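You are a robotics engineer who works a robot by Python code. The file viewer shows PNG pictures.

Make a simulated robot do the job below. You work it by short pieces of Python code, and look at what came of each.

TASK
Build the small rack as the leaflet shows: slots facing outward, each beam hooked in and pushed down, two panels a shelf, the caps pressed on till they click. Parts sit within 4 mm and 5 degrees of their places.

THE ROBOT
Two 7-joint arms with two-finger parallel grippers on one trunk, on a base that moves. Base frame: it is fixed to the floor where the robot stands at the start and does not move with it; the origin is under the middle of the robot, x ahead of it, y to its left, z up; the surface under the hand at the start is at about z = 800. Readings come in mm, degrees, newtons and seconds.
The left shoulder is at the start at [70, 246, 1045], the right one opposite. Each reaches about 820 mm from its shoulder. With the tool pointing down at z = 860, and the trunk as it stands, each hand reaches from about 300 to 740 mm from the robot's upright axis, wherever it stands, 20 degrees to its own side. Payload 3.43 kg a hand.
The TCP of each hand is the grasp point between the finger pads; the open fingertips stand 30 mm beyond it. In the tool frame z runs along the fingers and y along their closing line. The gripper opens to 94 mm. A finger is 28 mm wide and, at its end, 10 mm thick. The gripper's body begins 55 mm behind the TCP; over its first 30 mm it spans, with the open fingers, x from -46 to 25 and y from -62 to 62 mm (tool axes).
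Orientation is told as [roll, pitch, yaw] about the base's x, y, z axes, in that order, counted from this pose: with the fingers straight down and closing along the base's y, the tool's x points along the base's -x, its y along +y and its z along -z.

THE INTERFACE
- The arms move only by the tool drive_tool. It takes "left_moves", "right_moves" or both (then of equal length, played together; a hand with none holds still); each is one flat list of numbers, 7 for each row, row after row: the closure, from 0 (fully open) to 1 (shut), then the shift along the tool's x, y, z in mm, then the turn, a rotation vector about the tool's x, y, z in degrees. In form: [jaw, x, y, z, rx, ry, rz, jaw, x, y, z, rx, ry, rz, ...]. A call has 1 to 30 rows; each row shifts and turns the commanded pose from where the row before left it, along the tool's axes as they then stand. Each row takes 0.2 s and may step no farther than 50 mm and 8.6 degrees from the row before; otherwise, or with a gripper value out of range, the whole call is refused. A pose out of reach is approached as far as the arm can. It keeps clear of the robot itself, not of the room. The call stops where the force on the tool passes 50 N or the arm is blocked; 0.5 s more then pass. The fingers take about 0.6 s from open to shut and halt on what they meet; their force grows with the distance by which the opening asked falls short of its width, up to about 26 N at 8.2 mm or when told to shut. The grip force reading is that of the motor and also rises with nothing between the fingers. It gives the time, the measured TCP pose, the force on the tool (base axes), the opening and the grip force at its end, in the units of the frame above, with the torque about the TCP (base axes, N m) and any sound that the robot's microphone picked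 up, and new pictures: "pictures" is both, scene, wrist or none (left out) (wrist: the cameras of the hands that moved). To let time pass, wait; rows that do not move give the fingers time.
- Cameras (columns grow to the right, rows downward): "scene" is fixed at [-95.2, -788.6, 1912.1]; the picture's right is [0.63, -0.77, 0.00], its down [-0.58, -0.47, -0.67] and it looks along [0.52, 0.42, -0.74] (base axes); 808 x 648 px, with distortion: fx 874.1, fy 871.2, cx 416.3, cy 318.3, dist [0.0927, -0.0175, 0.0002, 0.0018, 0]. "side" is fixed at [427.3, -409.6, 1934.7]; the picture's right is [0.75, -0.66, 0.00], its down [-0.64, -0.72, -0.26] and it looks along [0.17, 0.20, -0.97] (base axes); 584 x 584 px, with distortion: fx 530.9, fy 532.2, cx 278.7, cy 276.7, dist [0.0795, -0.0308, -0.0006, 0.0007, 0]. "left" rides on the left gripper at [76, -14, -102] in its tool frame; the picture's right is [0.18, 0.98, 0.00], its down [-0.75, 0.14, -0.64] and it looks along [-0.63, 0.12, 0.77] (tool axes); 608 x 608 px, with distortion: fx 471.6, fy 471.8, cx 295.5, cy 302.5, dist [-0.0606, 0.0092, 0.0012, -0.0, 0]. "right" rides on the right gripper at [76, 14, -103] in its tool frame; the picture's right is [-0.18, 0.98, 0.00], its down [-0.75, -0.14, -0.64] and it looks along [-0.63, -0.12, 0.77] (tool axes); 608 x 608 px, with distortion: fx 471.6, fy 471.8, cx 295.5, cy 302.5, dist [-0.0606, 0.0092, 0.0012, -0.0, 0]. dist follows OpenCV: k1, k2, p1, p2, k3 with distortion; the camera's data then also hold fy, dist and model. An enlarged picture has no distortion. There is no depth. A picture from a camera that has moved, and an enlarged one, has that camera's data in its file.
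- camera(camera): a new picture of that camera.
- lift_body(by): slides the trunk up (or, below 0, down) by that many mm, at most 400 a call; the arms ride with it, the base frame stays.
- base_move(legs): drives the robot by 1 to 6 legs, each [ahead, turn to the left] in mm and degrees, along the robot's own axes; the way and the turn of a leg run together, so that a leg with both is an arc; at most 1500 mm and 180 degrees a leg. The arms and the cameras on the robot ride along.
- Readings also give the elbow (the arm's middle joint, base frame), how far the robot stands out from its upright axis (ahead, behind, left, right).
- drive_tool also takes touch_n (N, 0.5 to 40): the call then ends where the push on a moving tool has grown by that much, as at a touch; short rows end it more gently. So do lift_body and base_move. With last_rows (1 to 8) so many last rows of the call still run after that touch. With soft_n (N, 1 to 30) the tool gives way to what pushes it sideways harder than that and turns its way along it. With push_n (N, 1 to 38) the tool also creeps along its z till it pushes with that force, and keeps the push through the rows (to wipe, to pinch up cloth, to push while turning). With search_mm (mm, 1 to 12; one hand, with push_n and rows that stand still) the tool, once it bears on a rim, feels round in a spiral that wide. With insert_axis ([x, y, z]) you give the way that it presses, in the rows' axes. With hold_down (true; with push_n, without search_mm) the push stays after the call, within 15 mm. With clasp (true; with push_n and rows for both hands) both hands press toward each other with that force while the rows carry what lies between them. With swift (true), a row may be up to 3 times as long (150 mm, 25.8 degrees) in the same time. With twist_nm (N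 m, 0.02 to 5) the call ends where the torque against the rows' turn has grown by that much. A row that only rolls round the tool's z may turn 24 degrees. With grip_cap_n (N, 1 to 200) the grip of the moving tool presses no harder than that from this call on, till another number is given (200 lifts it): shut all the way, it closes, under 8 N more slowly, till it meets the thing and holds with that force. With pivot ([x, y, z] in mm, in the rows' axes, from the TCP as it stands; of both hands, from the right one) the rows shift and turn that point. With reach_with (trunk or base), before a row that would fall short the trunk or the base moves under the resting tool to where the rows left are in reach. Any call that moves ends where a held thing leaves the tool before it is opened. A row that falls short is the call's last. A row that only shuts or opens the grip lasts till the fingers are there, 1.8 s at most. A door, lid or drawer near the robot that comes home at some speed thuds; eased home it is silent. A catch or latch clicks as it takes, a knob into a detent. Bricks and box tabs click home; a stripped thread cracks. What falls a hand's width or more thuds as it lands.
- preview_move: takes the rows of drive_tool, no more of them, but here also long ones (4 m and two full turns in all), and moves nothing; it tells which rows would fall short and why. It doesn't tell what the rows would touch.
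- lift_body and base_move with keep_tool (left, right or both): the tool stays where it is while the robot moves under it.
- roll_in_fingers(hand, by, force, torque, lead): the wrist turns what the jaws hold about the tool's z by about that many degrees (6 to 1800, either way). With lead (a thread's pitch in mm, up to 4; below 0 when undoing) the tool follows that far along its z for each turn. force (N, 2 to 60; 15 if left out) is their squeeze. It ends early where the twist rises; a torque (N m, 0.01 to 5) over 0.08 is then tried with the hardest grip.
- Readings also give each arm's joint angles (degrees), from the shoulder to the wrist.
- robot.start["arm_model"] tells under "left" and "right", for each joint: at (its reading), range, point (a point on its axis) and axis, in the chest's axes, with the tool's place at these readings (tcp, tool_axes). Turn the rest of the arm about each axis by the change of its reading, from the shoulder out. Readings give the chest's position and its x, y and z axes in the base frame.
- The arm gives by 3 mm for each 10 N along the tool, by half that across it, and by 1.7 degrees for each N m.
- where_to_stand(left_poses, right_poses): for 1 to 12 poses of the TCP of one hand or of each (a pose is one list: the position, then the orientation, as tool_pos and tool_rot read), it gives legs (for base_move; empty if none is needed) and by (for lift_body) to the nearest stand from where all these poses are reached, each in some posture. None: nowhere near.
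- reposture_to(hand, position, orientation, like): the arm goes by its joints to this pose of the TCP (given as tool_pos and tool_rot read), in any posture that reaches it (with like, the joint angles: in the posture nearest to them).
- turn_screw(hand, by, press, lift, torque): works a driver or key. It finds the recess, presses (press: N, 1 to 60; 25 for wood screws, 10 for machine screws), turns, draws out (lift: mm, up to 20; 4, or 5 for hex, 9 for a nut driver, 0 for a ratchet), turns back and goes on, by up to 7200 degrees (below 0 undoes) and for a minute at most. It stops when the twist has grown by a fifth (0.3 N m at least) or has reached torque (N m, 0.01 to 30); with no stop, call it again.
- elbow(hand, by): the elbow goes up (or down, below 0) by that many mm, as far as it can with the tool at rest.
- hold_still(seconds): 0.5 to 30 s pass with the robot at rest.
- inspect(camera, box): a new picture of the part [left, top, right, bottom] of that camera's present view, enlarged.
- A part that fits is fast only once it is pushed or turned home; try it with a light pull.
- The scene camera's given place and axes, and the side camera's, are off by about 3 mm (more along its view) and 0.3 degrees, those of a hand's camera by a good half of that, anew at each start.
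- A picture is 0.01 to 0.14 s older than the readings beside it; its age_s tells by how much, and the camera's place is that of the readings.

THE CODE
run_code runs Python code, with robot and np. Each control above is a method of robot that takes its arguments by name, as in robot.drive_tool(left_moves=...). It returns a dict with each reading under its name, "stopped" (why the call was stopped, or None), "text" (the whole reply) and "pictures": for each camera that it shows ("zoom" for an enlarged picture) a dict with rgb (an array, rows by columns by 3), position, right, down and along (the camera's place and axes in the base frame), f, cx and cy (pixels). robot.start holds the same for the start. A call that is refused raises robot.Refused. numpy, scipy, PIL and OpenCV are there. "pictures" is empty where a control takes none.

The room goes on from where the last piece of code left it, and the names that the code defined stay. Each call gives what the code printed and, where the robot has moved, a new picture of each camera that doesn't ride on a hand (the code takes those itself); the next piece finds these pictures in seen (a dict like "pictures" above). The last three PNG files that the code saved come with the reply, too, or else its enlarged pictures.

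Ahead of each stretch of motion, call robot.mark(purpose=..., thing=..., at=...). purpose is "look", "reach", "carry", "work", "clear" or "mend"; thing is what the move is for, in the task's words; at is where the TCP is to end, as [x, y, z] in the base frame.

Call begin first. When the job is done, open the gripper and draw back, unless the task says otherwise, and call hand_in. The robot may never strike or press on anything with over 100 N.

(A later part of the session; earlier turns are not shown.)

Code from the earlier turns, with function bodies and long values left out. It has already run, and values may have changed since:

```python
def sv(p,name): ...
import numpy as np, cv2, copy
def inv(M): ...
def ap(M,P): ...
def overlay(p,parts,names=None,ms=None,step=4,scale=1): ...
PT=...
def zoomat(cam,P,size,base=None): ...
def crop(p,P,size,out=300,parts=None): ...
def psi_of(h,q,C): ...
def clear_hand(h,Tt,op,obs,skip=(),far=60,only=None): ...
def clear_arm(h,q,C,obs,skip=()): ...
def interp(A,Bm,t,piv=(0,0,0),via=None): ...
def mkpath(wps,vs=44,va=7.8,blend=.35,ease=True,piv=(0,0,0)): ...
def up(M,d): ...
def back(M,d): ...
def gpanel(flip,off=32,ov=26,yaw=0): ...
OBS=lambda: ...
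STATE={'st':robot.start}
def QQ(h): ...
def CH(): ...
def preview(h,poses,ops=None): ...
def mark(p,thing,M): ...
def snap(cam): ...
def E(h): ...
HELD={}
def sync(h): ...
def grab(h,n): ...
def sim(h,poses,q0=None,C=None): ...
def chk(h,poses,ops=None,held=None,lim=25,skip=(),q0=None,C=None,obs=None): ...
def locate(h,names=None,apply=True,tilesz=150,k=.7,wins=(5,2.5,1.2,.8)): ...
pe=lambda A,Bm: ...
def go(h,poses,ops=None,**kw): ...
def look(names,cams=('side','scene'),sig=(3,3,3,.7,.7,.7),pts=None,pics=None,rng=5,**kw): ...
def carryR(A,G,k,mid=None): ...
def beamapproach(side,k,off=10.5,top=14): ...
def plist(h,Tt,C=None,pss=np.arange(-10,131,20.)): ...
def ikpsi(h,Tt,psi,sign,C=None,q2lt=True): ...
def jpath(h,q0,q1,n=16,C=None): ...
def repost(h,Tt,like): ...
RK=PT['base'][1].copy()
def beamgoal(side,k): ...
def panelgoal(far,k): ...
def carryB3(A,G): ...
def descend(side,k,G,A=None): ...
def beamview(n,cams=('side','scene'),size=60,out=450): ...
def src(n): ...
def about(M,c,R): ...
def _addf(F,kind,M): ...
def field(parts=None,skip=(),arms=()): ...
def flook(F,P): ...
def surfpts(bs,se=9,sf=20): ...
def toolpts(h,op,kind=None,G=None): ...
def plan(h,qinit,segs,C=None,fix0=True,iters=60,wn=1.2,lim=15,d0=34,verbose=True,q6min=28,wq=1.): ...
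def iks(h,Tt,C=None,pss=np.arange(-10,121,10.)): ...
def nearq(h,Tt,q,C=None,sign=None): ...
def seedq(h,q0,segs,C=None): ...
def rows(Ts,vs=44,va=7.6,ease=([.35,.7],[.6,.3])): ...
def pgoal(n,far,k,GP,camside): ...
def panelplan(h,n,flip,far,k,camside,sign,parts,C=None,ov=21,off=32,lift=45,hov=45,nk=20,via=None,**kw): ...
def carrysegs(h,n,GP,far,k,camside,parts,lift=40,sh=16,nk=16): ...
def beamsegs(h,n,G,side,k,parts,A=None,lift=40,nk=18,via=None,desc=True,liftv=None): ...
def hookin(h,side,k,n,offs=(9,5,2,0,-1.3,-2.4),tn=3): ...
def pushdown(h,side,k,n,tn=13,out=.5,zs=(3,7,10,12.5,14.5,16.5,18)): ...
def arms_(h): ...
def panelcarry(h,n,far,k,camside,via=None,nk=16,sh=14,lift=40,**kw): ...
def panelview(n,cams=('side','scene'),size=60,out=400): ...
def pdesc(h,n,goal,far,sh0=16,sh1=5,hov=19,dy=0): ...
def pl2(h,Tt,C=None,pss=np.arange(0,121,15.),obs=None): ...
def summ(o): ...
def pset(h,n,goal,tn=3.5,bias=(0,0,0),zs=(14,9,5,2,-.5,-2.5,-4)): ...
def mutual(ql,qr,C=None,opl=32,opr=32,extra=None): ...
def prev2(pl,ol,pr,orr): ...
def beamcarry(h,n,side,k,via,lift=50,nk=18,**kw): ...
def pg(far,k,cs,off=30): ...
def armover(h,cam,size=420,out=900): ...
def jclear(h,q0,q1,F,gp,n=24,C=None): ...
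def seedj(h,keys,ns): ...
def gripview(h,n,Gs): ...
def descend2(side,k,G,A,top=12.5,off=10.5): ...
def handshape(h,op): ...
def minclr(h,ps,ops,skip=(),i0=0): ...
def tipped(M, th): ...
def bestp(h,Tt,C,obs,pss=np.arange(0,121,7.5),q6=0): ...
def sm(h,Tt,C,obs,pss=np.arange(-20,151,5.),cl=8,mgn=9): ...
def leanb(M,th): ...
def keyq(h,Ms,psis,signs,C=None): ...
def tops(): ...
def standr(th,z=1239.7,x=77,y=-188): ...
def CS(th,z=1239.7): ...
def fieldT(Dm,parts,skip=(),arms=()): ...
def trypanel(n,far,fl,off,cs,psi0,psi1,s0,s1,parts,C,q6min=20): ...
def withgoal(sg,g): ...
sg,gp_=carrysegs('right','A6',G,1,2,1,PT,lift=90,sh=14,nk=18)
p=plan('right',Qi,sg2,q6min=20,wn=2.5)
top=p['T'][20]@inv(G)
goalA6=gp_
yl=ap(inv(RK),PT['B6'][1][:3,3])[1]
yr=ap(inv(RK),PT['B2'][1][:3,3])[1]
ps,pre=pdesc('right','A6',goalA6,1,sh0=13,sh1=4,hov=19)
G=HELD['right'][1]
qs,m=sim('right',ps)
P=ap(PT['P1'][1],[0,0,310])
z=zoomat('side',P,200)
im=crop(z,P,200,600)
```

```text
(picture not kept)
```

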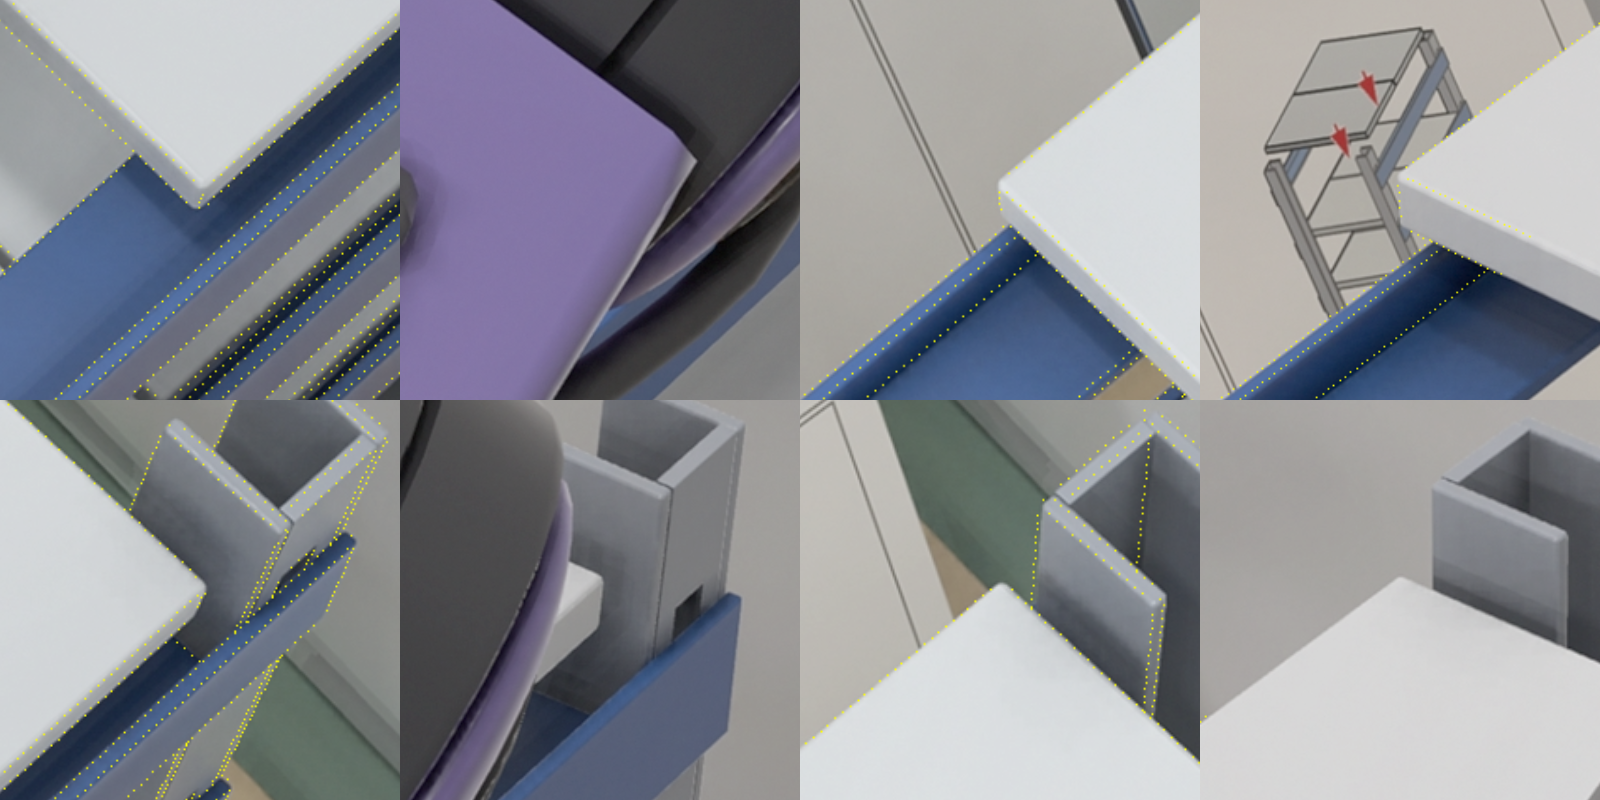

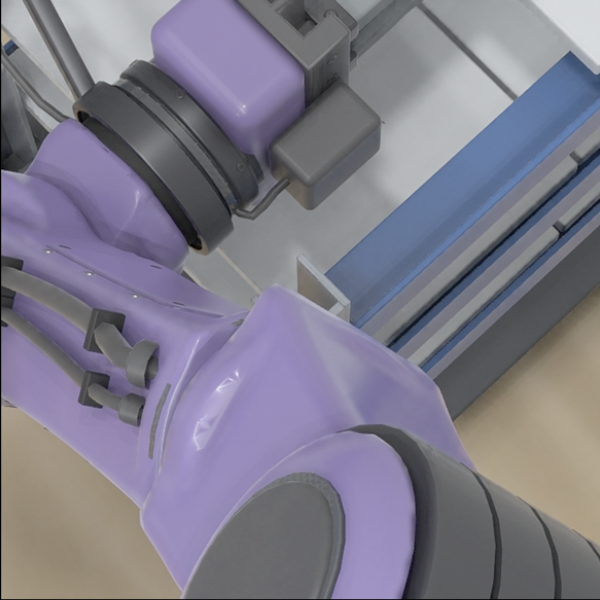

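```python
mark('carry','far panel for the top shelf',goalA6@HELD['right'][1])
r=pset('right','A6',goalA6,bias=(0.8,-0.7,0))
```

```text
t 325.3 right stop: stopped in row 9 (right hand): the force on the tool changed by as much as was asked; the commanded pose now lies on the row's line, as far along as the tool got pos [ 703.6 -164.6 1088.8] F [-0.3  0.   1.2] M [-0.04  0.05  0.01] op 9.6 grip 26.2 q [120.  16.  29. 114. -19. 110.  20.] psi 36
   >> stopped in row 9 (right hand): the force on the tool changed by as much as was asked; the commanded pose now lies on the row's line, as far along as the tool got
   err [0.8 0.2 2.3] [ 0.3  -0.42  0.02]
A6 moved [ 1.02 -1.08  0.28] [0.32 0.33 0.2 ] sd  [0.41 0.41 1.24 0.43 0.43 0.19]  scene:29/0.04 side:229/0.10 alts [(26.9, 0.0), (26.9, 0.3), (26.9, 0.7), (26.9, 0.5), (26.8, 0.5), (26.8, 1.1)]
vs goal [ 2.63 -1.52 -0.74] [ 0.62 -0.09  0.22] [ 65.6  -1.6 278.8]
at 325 s; pictures: scene, side, z.png, a.png
```

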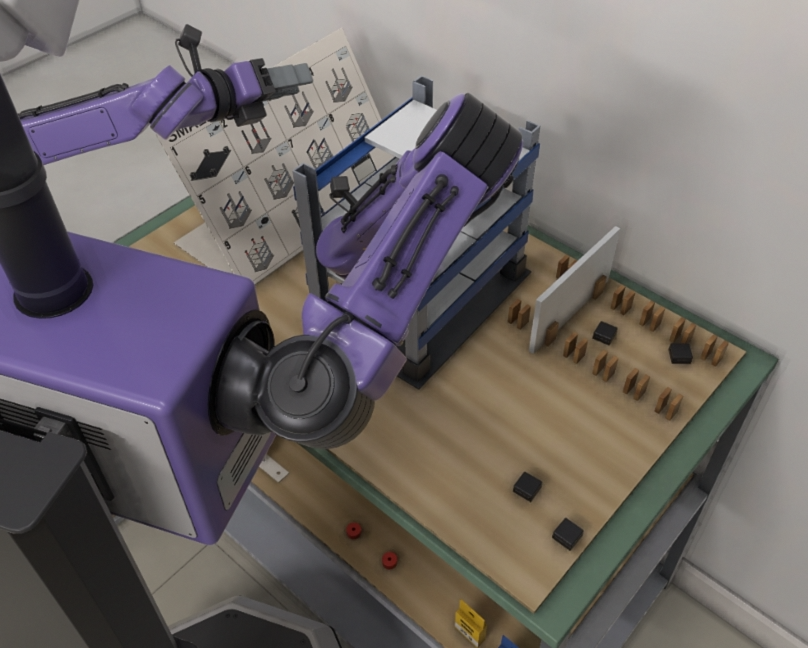

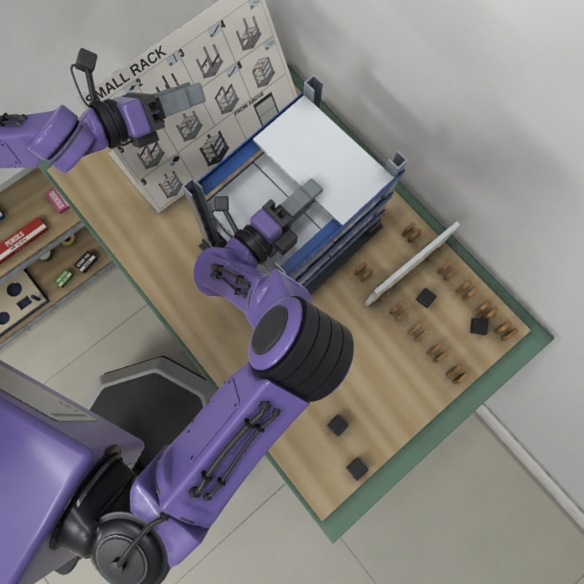

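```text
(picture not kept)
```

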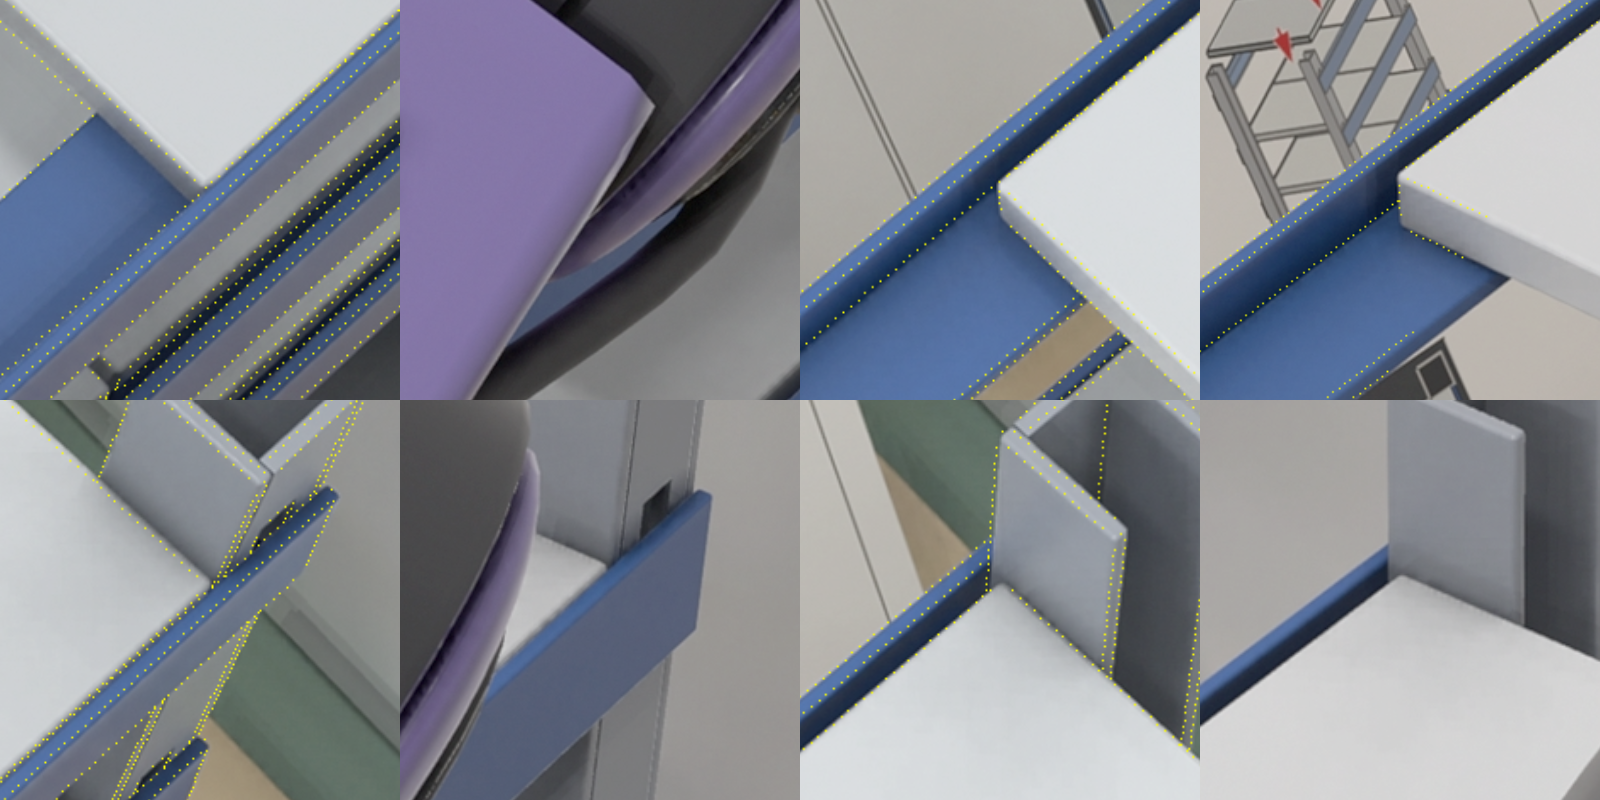

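```python
A=E('right');dv=RK[:3,:3]@np.array([-1.8,1.3,0.3])
r=go('right',[up(A,dv*.5),up(A,dv)],0);sync('right')
look('A6',sig=(3,3,1,1,1,1),rng=3);print(np.round(ap(inv(RK),PT['A6'][1][:3,3]),2),pe(PT['A6'][1],goalA6))
```

```text
t 325.9 right stop: None pos [ 702.1 -162.7 1089. ] F [-0.5  0.  -1.2] M [-0.05  0.1  -0.03] op 9.6 grip 25.8 q [120.  16.  29. 114. -19. 111.  20.] psi 36
   err [ 0.3  0.7 -0.1] [-0.   0.  -0.1]
A6 moved [-0.36 -0.62  0.68] [-0.27 -0.2  -0.04] sd  [0.32 0.31 0.78 0.3  0.36 0.17]  scene:26/0.09 side:243/0.12 alts [(26.8, 0.0), (26.6, 0.5), (26.6, 0.7), (26.6, 0.7), (26.2, 2.1), (26.2, 2.2)]
[ 63.4  -0.9 279.8] [ 0.43 -0.9   0.25] [ 0.35 -0.29  0.17]
at 326 s; pictures: scene, side, z.png
```

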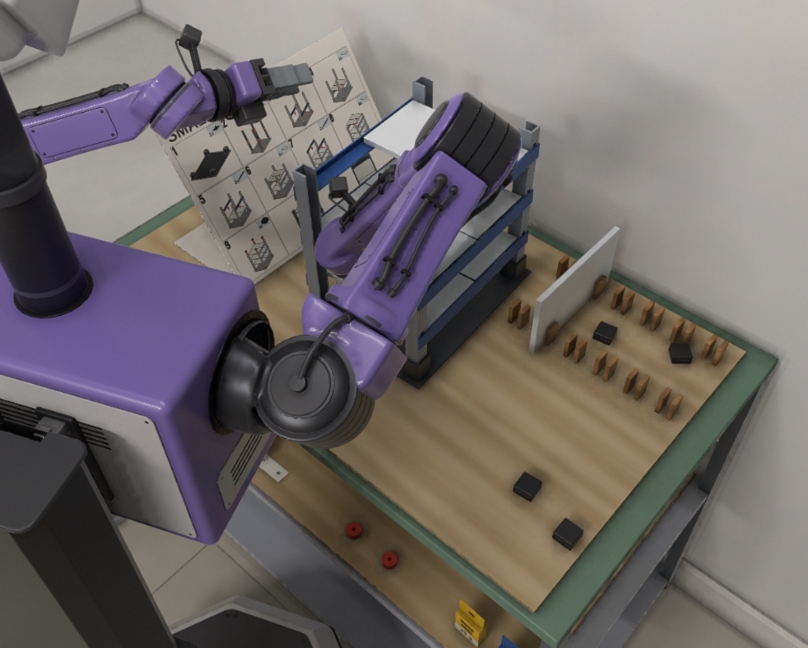

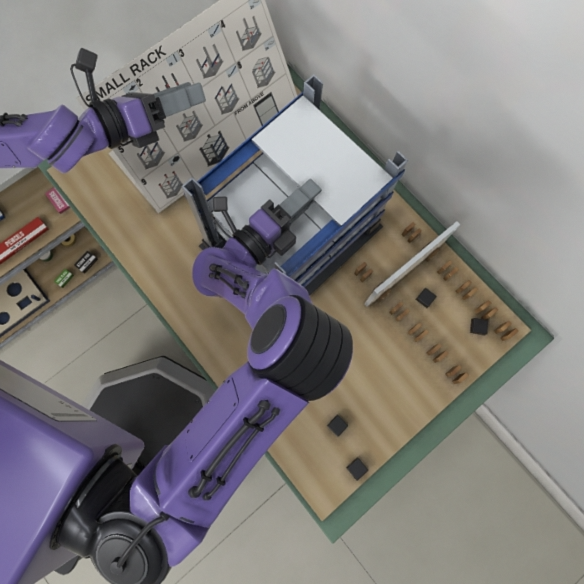

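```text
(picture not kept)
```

```python
HELD.pop('right',None);A=E('right')
PT['A6']=('panel',up(PT['A6'][1],-.3))
GP5=gpanel(1,off=12,ov=21);a5=PT['A5'][1]@GP5
bk=up(back(A,32),[0,3,4]);print(np.round(bk[:3,3]-A[:3,3]))
ps0=[A,back(A,5),back(A,16),bk];qs,m=sim('right',ps0)
Fr=field(PT,arms=arms_('left'));gpr=toolpts('right',32)
sg=[dict(n=1,goal=up(bk,[-2,2,32]),F=Fr,g=gpr,start=bk,free=False),dict(n=17,goal=up(a5,75),F=Fr,g=gpr),dict(n=1,goal=up(a5,30),F=Fr,g=gpr,free=False)]
ks=keyq('right',[s['goal'] for s in sg],[37,75,75],[1]*3)
mid=(ks[0]+ks[1])/2+np.array([15,0,0,10,0,0,0])
p=plan('right',seedj('right',[qs[-1],ks[0],mid,ks[1],ks[2]],[1,9,8,1]),sg,d0=40);pshow(p,2)
psR=[A,back(A,4),back(A,14)]+mkpath([back(A,14)]+p['T'],vs=42,blend=.3,ease=([.4,.6,.8],[.7,.45,.25]))
opsR=[24,30]+[30]*(len(psR)-2)
chk('right',psR[1:],30,lim=25);preview('right',psR,opsR)
for i in range(1,8):print(i,clear_hand('right',psR[i],30,OBS())[:3])
qs,m=sim('right',psR);print(min(mutual(QQ('left'),q) for q in qs))
```

```text
[-32.   2.   4.]
plan cost 21 it 7 clr 19 arm 34 marg (21.8, 'q4@1') null 1 len 17.4 q [122.  13.  29. 119. -19. 117.  19.] [87. 41. 79. 45. 69. 95. -2.]
[ 668. -160. 1125.] [1. 0. 0.] [-0.  1.  0.] [127.  16.  31. 122. -16. 115.  16.] [99. 34.]
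[ 681. -159. 1170.] [ 1.  -0.1 -0.1] [0.1 1.  0.1] [130.  22.  40. 120.  -4. 111.  12.] [31. 50.]
[ 707. -177. 1181.] [ 0.9 -0.2 -0.2] [0.3 0.9 0.2] [128.  28.  47. 113.   7. 109.  10.] [50. 50.]
[ 735. -205. 1180.] [ 0.8 -0.3 -0.4] [0.5 0.8 0.3] [125.  33.  53. 105.  17. 108.   8.] [46. 50.]
[ 761. -238. 1174.] [ 0.7 -0.4 -0.6] [0.7 0.7 0.3] [121.  37.  58.  96.  28. 107.   6.] [35. 50.]
[ 783. -272. 1160.] [ 0.5 -0.4 -0.8] [0.8 0.5 0.3] [117.  41.  63.  86.  38. 106.   4.] [31. 50.]
[ 801. -303. 1134.] [ 0.3 -0.3 -0.9] [0.9 0.3 0.2] [111.  43.  68.  75.  47. 105.   2.] [35. 50.]
[ 813. -329. 1099.] [ 0.2 -0.2 -1. ] [1.  0.1 0.1] [105.  44.  72.  64.  57. 104.  -0.] [38. 50.]
[ 821. -351. 1053.] [ 0. -0. -1.] [1. 0. 0.] [ 97.  43.  76.  53.  65. 102.  -3.] [52. 50.]
[ 824. -358.  975.] [ 0.  0. -1.] [ 1. -0.  0.] [87. 41. 79. 45. 69. 95. -2.] [99. 50.]
rows 24 margin (22.0, 'q4@4') maxstep 7 min|q6| 94
  hand-A6 8.1@0; arm-P1 10.1@0; hand-P1 11.1@1; hand-B2 13.1@0; hand-P4 13.4@3; hand-A5 13.5@23; hand-B6 19.7@0
  q first [120.2  15.9  29.  114.9 -19.1 111.3  19.8] last [87.3 40.5 78.2 45.2 69.8 94.5 -2.3] psi [36, 36, 47, 57, 65, 72, 77, 79]
preview: every row is in reach
1 [(8.1, 'A6'), (13.1, 'B2'), (15.7, 'P1')]
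2 [(8.2, 'A6'), (11.1, 'P1'), (13.1, 'B2')]
3 [(11.2, 'A6'), (13.6, 'P1'), (15.5, 'P4')]
4 [(12.6, 'A6'), (13.4, 'P4'), (15.7, 'P1')]
5 [(23.1, 'P1'), (27.4, 'P4'), (28.6, 'A6')]
6 [(38.6, 'P1'), (45.5, 'A6'), (60.0, 'B2')]
7 [(49.4, 'P1'), (50.4, 'A6'), (60.0, 'B2')]
51.0735600057332
at 326 s; pictures: scene, side
```

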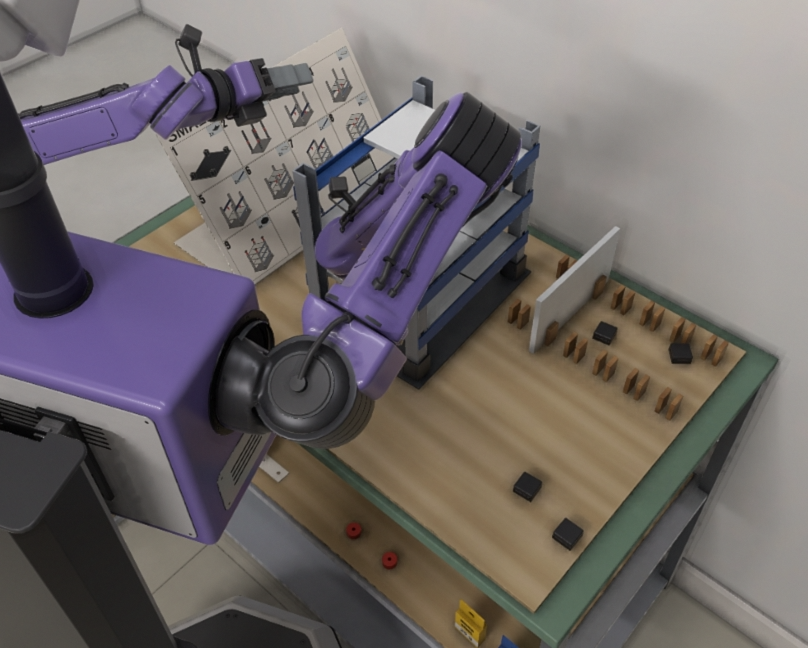

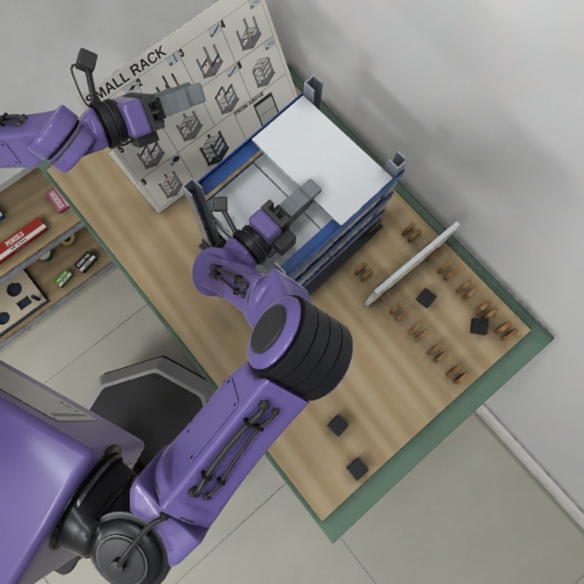

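```python
mark('clear','far panel for the top shelf',psR[5])
opsR=[30]*len(psR)
mark('reach','near panel for the top shelf',a5)
r=go('right',psR,opsR)
look('A6',sig=(2,2,1,.7,.7,.7),rng=2);print(np.round(ap(inv(RK),PT['A6'][1][:3,3]),2),pe(PT['A6'][1],goalA6))
Tm=locate('right');print(pe(E('right'),a5));b=STATE['hand'];sv(overlay(b,PT),'b.png')
```

```text
t 331.7 right stop: None pos [ 824.4 -357.2  977.4] F [-0.3  0.3  0.5] M [0.02 0.04 0.03] op 30.7 grip 0.0 q [88. 40. 76. 44. 71. 95. -3.] psi 77
   err [0.9 0.5 2.3] [-0.39  0.41 -0.05]
A6 moved [-0.6   0.37  0.79] [-0.36  0.42 -0.03] sd  [0.22 0.21 0.28 0.15 0.14 0.12]  scene:320/0.08 side:307/0.22 alts [(41.6, 0.0), (39.5, 0.2), (39.5, 0.2), (38.6, 0.3), (38.3, 0.4), (37.9, 0.3)]
[ 62.8  -0.5 280.2] [-0.18 -0.54  0.73] [-0.01  0.13  0.15]
base:383/0.16 P2:136/0.14 B1:1/0.36 B5:266/0.26 A1:93/0.35 A5:596/0.11 C3:146/0.11
seen-tracked [-1.61 -1.97  1.15] [-0.46  0.77 -0.08] seen-read [-1.99 -2.21  0.15] [-0.27  0.56 -0.06]
[-0.64 -1.09 32.07] [-0.52  0.74 -0.08]
at 332 s; pictures: scene, side, z.png, b.png
```

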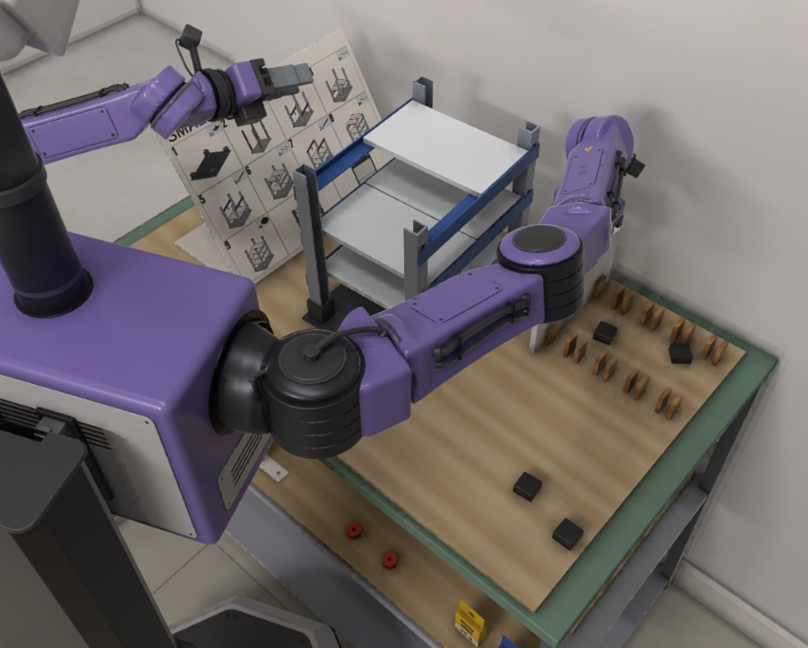

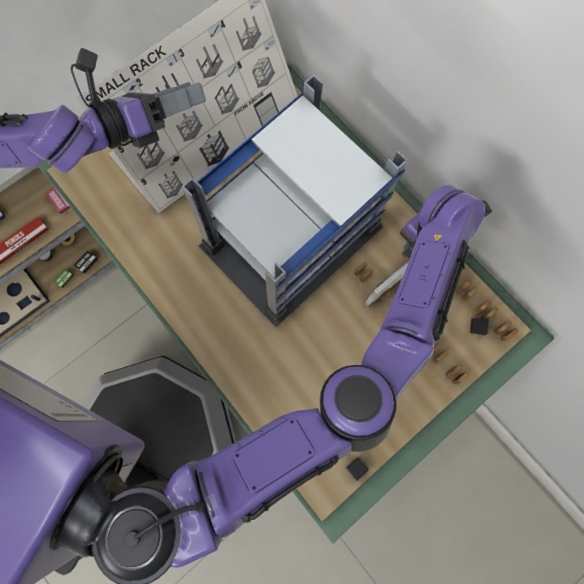

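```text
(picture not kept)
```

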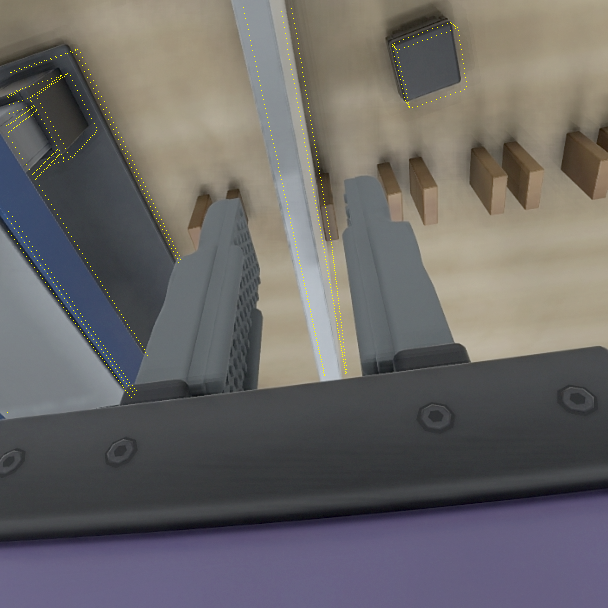

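```python
ps=[interp(E('right'),a5,t) for t in (.25,.62,.9,1)]
r=go('right',ps,[30,30,26,22])
Tm=locate('right');print(pe(E('right'),a5))
```

```text
t 333.0 right stop: None pos [ 823.8 -355.1  944.6] F [ 0.7  0.3 -0.5] M [-0.02  0.   -0.02] op 22.2 grip 0.1 q [84. 39. 78. 43. 73. 90. -1.] psi 77
   err [ 0.3  2.6 -0.5] [ 0.08 -0.5  -0.15]
base:436/0.17 P2:116/0.48 B5:163/0.63 A1:44/0.49 A5:445/0.09 C3:165/0.09
seen-tracked [-1.34  1.27  0.49] [-0.07 -0.31 -0.13] seen-read [-1.61 -1.36  1.02] [-0.16  0.2   0.02]
[-0.94  0.89  0.34] [-0.05 -0.21 -0.09]
at 333 s; pictures: scene, side, z.png
```

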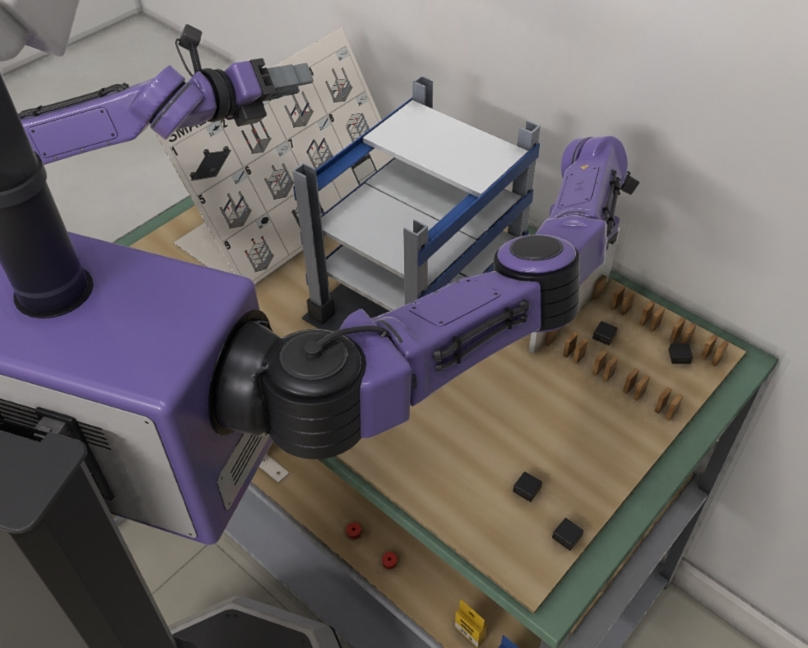

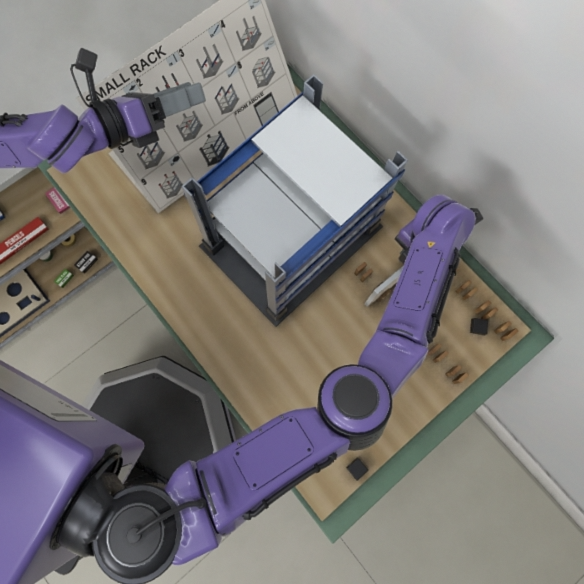

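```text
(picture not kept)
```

```python
r=go('right',[a5]*2,[15,0])
grab('right','A5');G=HELD['right'][1]
sg,gp_=carrysegs('right','A5',G,0,2,1,PT,lift=90,sh=9,nk=18)
F=field(PT,skip=['A5'],arms=arms_('left'))
for s in sg:s['F']=F
sg[1]['goal']=up(sg[1]['goal'],12)
sg2=withgoal(sg,gp_@G)
ks=keyq('right',[s['goal'] for s in sg2],[80,32,32,32],[1]*4)
mid=(ks[0]+ks[1])/2+np.array([15,0,0,5,0,0,0])
Qi=seedj('right',[QQ('right'),ks[0],mid,ks[1],ks[2],ks[3]],[2,9,9,sg2[2]['n'],1])
p=plan('right',Qi,sg2,q6min=20,wn=2.);p['T'][0]=E('right');pshow(p,2)
ps=rows(p['T'][:21],ease=([.1,.2,.35,.55],[.6,.3]));chk('right',ps,0);qs,m=sim('right',ps+p['T'][21:]);print(m,round(psi_of('right',qs[-1],CH())),clear_arm('right',qs[-1],CH(),OBS(),['A5'])[0]);preview('right',ps,0)
print(min(mutual(QQ('left'),q) for q in qs))
sv(snap('right'),'a.png')
```

```text
t 333.6 right stop: None pos [ 823.5 -356.4  945.1] F [ 0.  -0.1 -0.6] M [0.03 0.01 0.02] op 9.3 grip 25.7 q [84. 39. 78. 43. 73. 90. -1.] psi 77
   err [-0.   1.3 -0. ] [ 0.29 -0.51  0.05]
plan cost 23 it 12 clr 26 arm 50 marg (10.8, 'q4@20') null 0 len 19.1 q [84. 39. 78. 43. 73. 90. -1.] [128.  -4.  32. 130.  -8. 130.  24.]
[ 824. -358.  990.] [ 0.  0. -1.] [ 1. -0.  0.] [90. 41. 76. 46. 71. 96. -2.] [99. 50.]
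[ 820. -351. 1067.] [ 0. -0. -1.] [ 1. -0.  0.] [100.  43.  73.  53.  67. 103.  -3.] [43. 50.]
[ 809. -329. 1113.] [ 0.2 -0.2 -1. ] [1.  0.1 0.1] [108.  43.  69.  64.  58. 106.   0.] [39. 50.]
[ 793. -302. 1148.] [ 0.3 -0.3 -0.9] [0.9 0.3 0.2] [114.  41.  65.  75.  49. 108.   3.] [40. 50.]
[ 773. -275. 1177.] [ 0.5 -0.4 -0.8] [0.8 0.4 0.3] [121.  39.  60.  86.  40. 110.   5.] [34. 50.]
[ 747. -248. 1198.] [ 0.7 -0.4 -0.6] [0.7 0.6 0.3] [127.  35.  55.  97.  31. 112.   7.] [27. 50.]
[ 714. -217. 1207.] [ 0.8 -0.4 -0.4] [0.6 0.8 0.3] [131.  30.  50. 107.  23. 114.   9.] [26. 50.]
[ 677. -186. 1203.] [ 0.9 -0.3 -0.3] [0.4 0.9 0.2] [134.  24.  46. 116.  15. 116.  11.] [48. 50.]
[ 639. -160. 1192.] [ 1.  -0.2 -0.1] [0.2 1.  0.1] [137.  17.  43. 124.   7. 118.  13.] [61. 50.]
[ 602. -147. 1172.] [ 1. -0. -0.] [0. 1. 0.] [138.   9.  39. 131.  -1. 121.  16.] [45. 50.]
[ 584. -149. 1116.] [1. 0. 0.] [-0.  1.  0.] [131.   0.  34. 131.  -7. 127.  22.] [99. 50.]
rows 23 margin (10.8, 'q4@22') maxstep 7 min|q6| 91
  part-hold -0.0@0; part-table 4.0@0; part-P1 24.3@22; part-P4 24.3@22; part-P2 24.8@13
  q first [84.9 38.9 77.  42.6 72.4 90.9 -2. ] last [136.8   5.2  36.4 133.2  -4.5 123.7  18.8] psi [77, 77, 78, 76, 72, 67, 61, 55, 48, 41, 33, 29]
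(10.8, 'q4@22') 26 (115.0, 'P1')
preview: every row is in reach
40.59793302096868
at 334 s; pictures: scene, side, a.png
```

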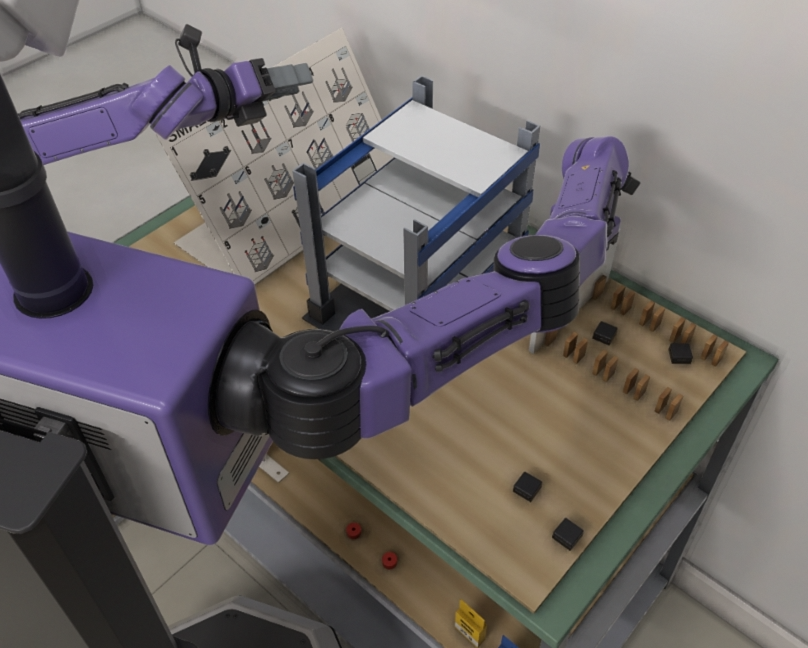

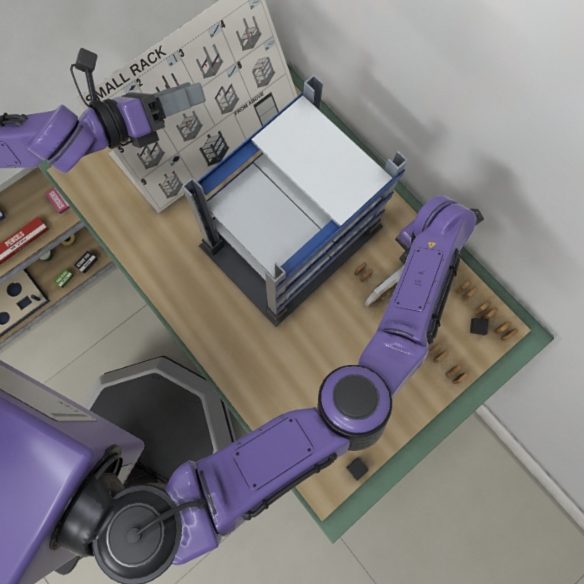

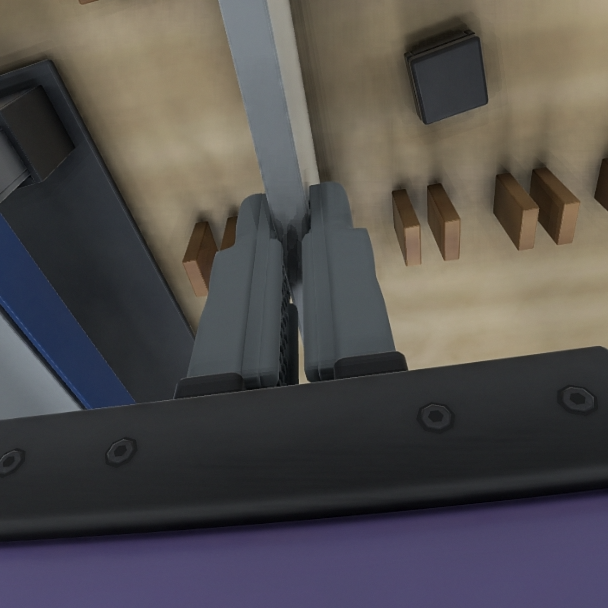

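```python
mark('carry','near panel for the top shelf',ps[-1])
r=go('right',ps,0); sync('right')
top=p['T'][20]@inv(G);goalA5=gp_
look('A5',sig=(5,5,4,2,2,2),rng=6);print('vs top',pe(PT['A5'][1],top));panelview('A5')
ps,pre=pdesc('right','A5',goalA5,0,sh0=9,sh1=1.5,hov=19)
G=HELD['right'][1]
chk('right',ps,0);print(minclr('right',ps,0));preview('right',ps,0)
print([np.round(ap(inv(RK),(P_@inv(G))[:3,3]),1).tolist() for P_ in ps])
```

```text
t 338.8 right stop: None pos [ 585.3 -148.  1150.3] F [-0.3 -0.3 -2. ] M [-0.03  0.1   0.  ] op 9.3 grip 25.7 q [136.   5.  37. 133.  -6. 125.  18.] psi 30
   err [-1.6  1.  -1.7] [ 0.41 -0.19 -0.06]
A5 moved [-0.37 -0.67  2.38] [ 0.25 -0.2  -0.28] sd  [0.25 0.27 0.68 0.2  0.54 0.12]  scene:58/0.11 side:273/0.05 alts [(30.9, 0.0), (30.9, 0.0), (30.9, 0.1), (30.9, 0.1), (30.9, 0.1), (30.9, 0.2)]
vs top [-0.96 -0.34  1.93] [ 0.45 -0.29 -0.31]
rows 4 margin (11.1, 'q4@0') maxstep 2 min|q6| 125
  part-P4 4.1@3; part-P1 4.3@3; part-A6 8.4@3; part-B6 8.8@3; part-B2 8.9@3
  q first [135.4   5.1  36.3 132.9  -6.1 125.2  18.3] last [130.2  -0.3  34.  131.2  -8.1 129.1  21.4] psi [29, 29, 28, 28]
(4.1, 'P4', 3)
preview: every row is in reach
[[-52.7, -0.2, 335.2], [-53.7, -0.0, 320.6], [-57.6, -0.0, 305.3], [-61.5, -0.0, 298.5]]
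at 339 s; pictures: scene, side, z.png, a.png
```

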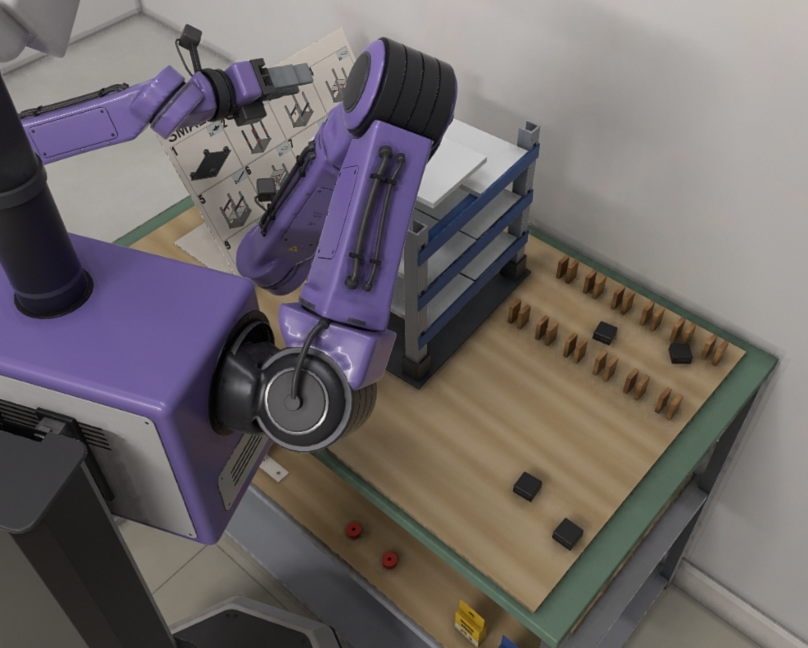

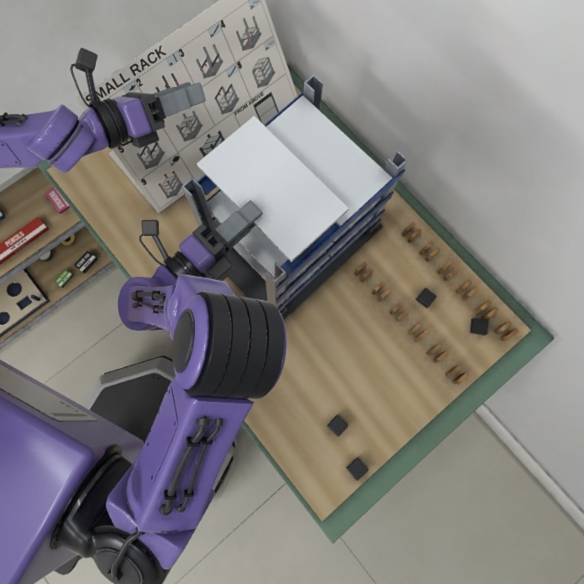

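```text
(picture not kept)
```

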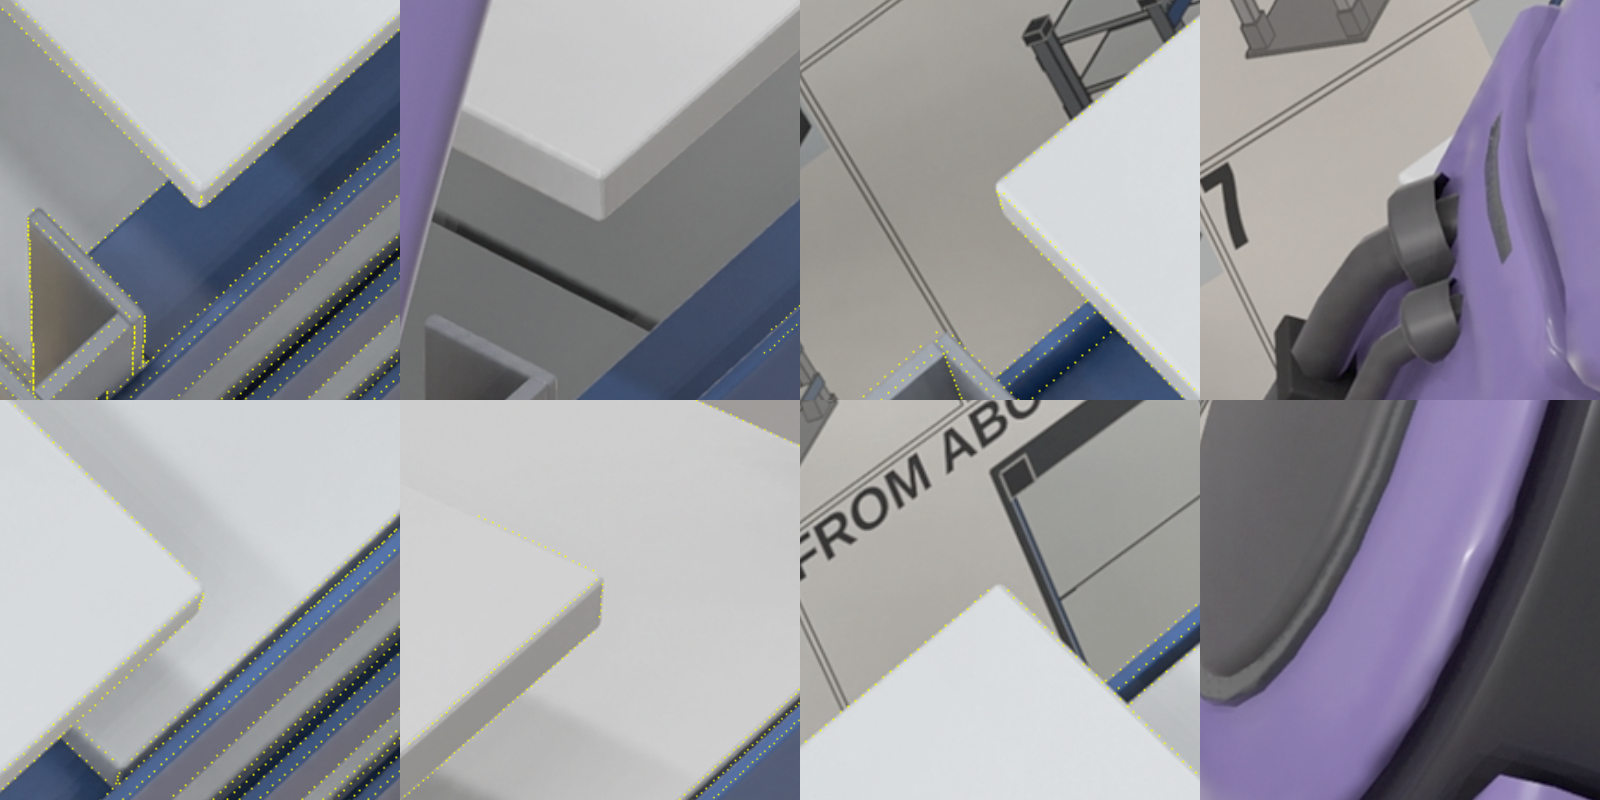

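```python
r=go('right',ps,0);sync('right')
look('A5',sig=(3,3,2,1,1,1),rng=4);print('vs pre',pe(PT['A5'][1],pre),np.round(ap(inv(RK),PT['A5'][1][:3,3]),2));panelview('A5')
```

```text
t 339.9 right stop: None pos [ 578.6 -149.6 1108.1] F [-0.1  0.9 -1.6] M [-0.01  0.09 -0.01] op 9.3 grip 26.4 q [129.   0.  34. 131. -10. 130.  21.] psi 28
   err [ 1.4 -0.6 -0.4] [ 0.35 -0.19  0.26]
A5 moved [ 2.71 -1.39  1.14] [0.06 0.03 0.18] sd  [0.21 0.22 0.49 0.15 0.36 0.12]  scene:124/0.07 side:269/0.06 alts [(35.9, 0.0), (35.9, 0.1), (35.9, 0.1), (35.9, 0.1), (35.8, 0.1), (24.2, 2.2)]
vs pre [ 2.71 -1.39  1.14] [0.06 0.03 0.18] [-58.8  -1.5 299.6]
at 340 s; pictures: scene, side, z.png, a.png
```

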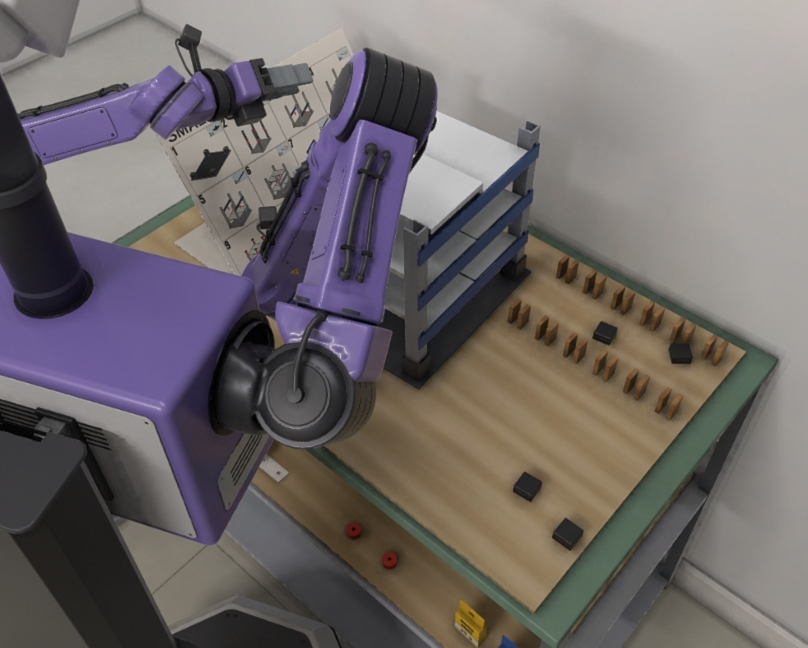

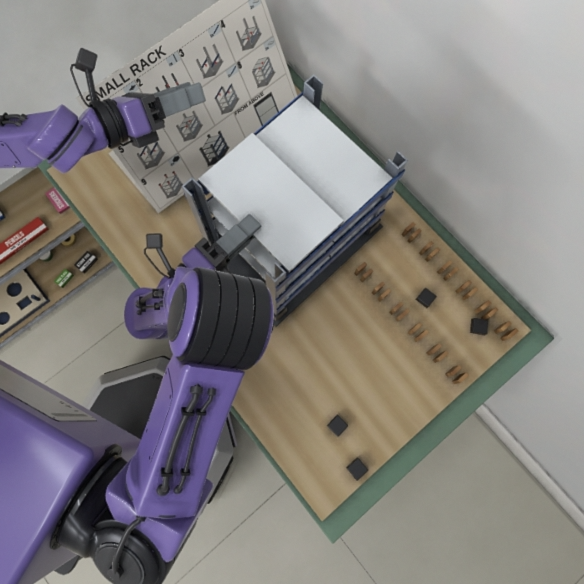

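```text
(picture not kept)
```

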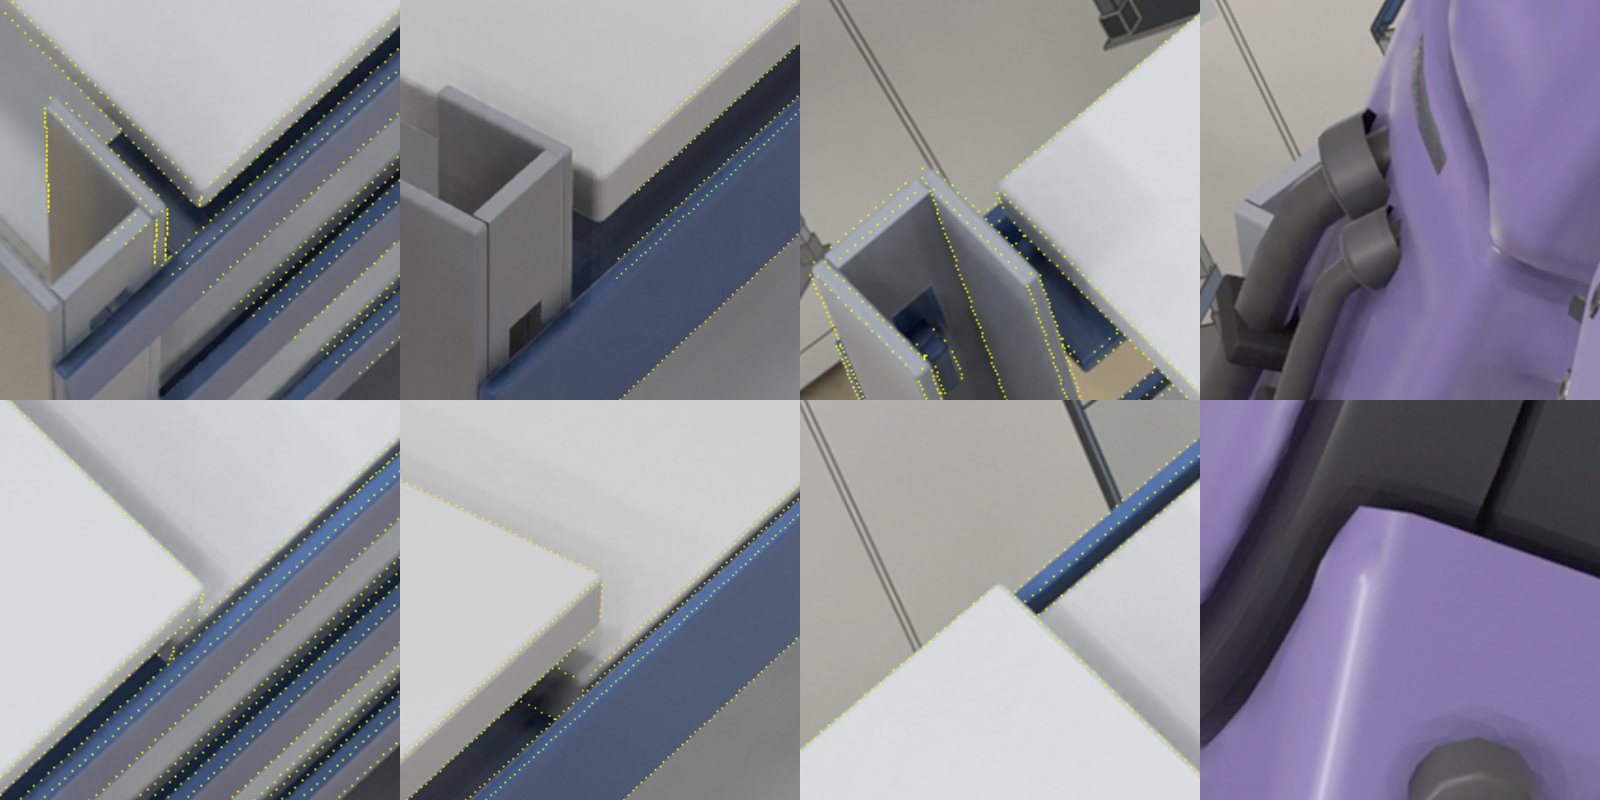

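```python
mark('carry','near panel for the top shelf',goalA5@HELD['right'][1])
r=pset('right','A5',goalA5,bias=(-0.5,0.1,0))
```

```text
t 341.9 right stop: stopped in row 7 (right hand): the force on the tool changed by as much as was asked; the commanded pose now lies on the row's line, as far along as the tool got pos [ 572.5 -148.5 1089.9] F [-0.4  0.2  0.4] M [-0.01  0.11  0.05] op 9.3 grip 26.1 q [126.  -3.  33. 130. -10. 132.  22.] psi 28
   >> stopped in row 7 (right hand): the force on the tool changed by as much as was asked; the commanded pose now lies on the row's line, as far along as the tool got
   err [ 0.1 -1.1  5.6] [ 0.32 -0.37  0.44]
A5 moved [-0.86  0.8  -1.7 ] [ 0.04 -0.07 -0.24] sd  [0.25 0.25 0.58 0.18 0.43 0.16]  scene:83/0.11 side:228/0.10 alts [(26.7, 0.0), (26.5, 4.7), (25.6, 4.2), (24.2, 2.3), (23.9, 1.7), (23.7, 1.5)]
vs goal [-1.4   0.34  0.44] [ 0.36 -0.43  0.2 ] [-64.4   0.4 279.9]
at 342 s; pictures: scene, side, z.png, a.png
```

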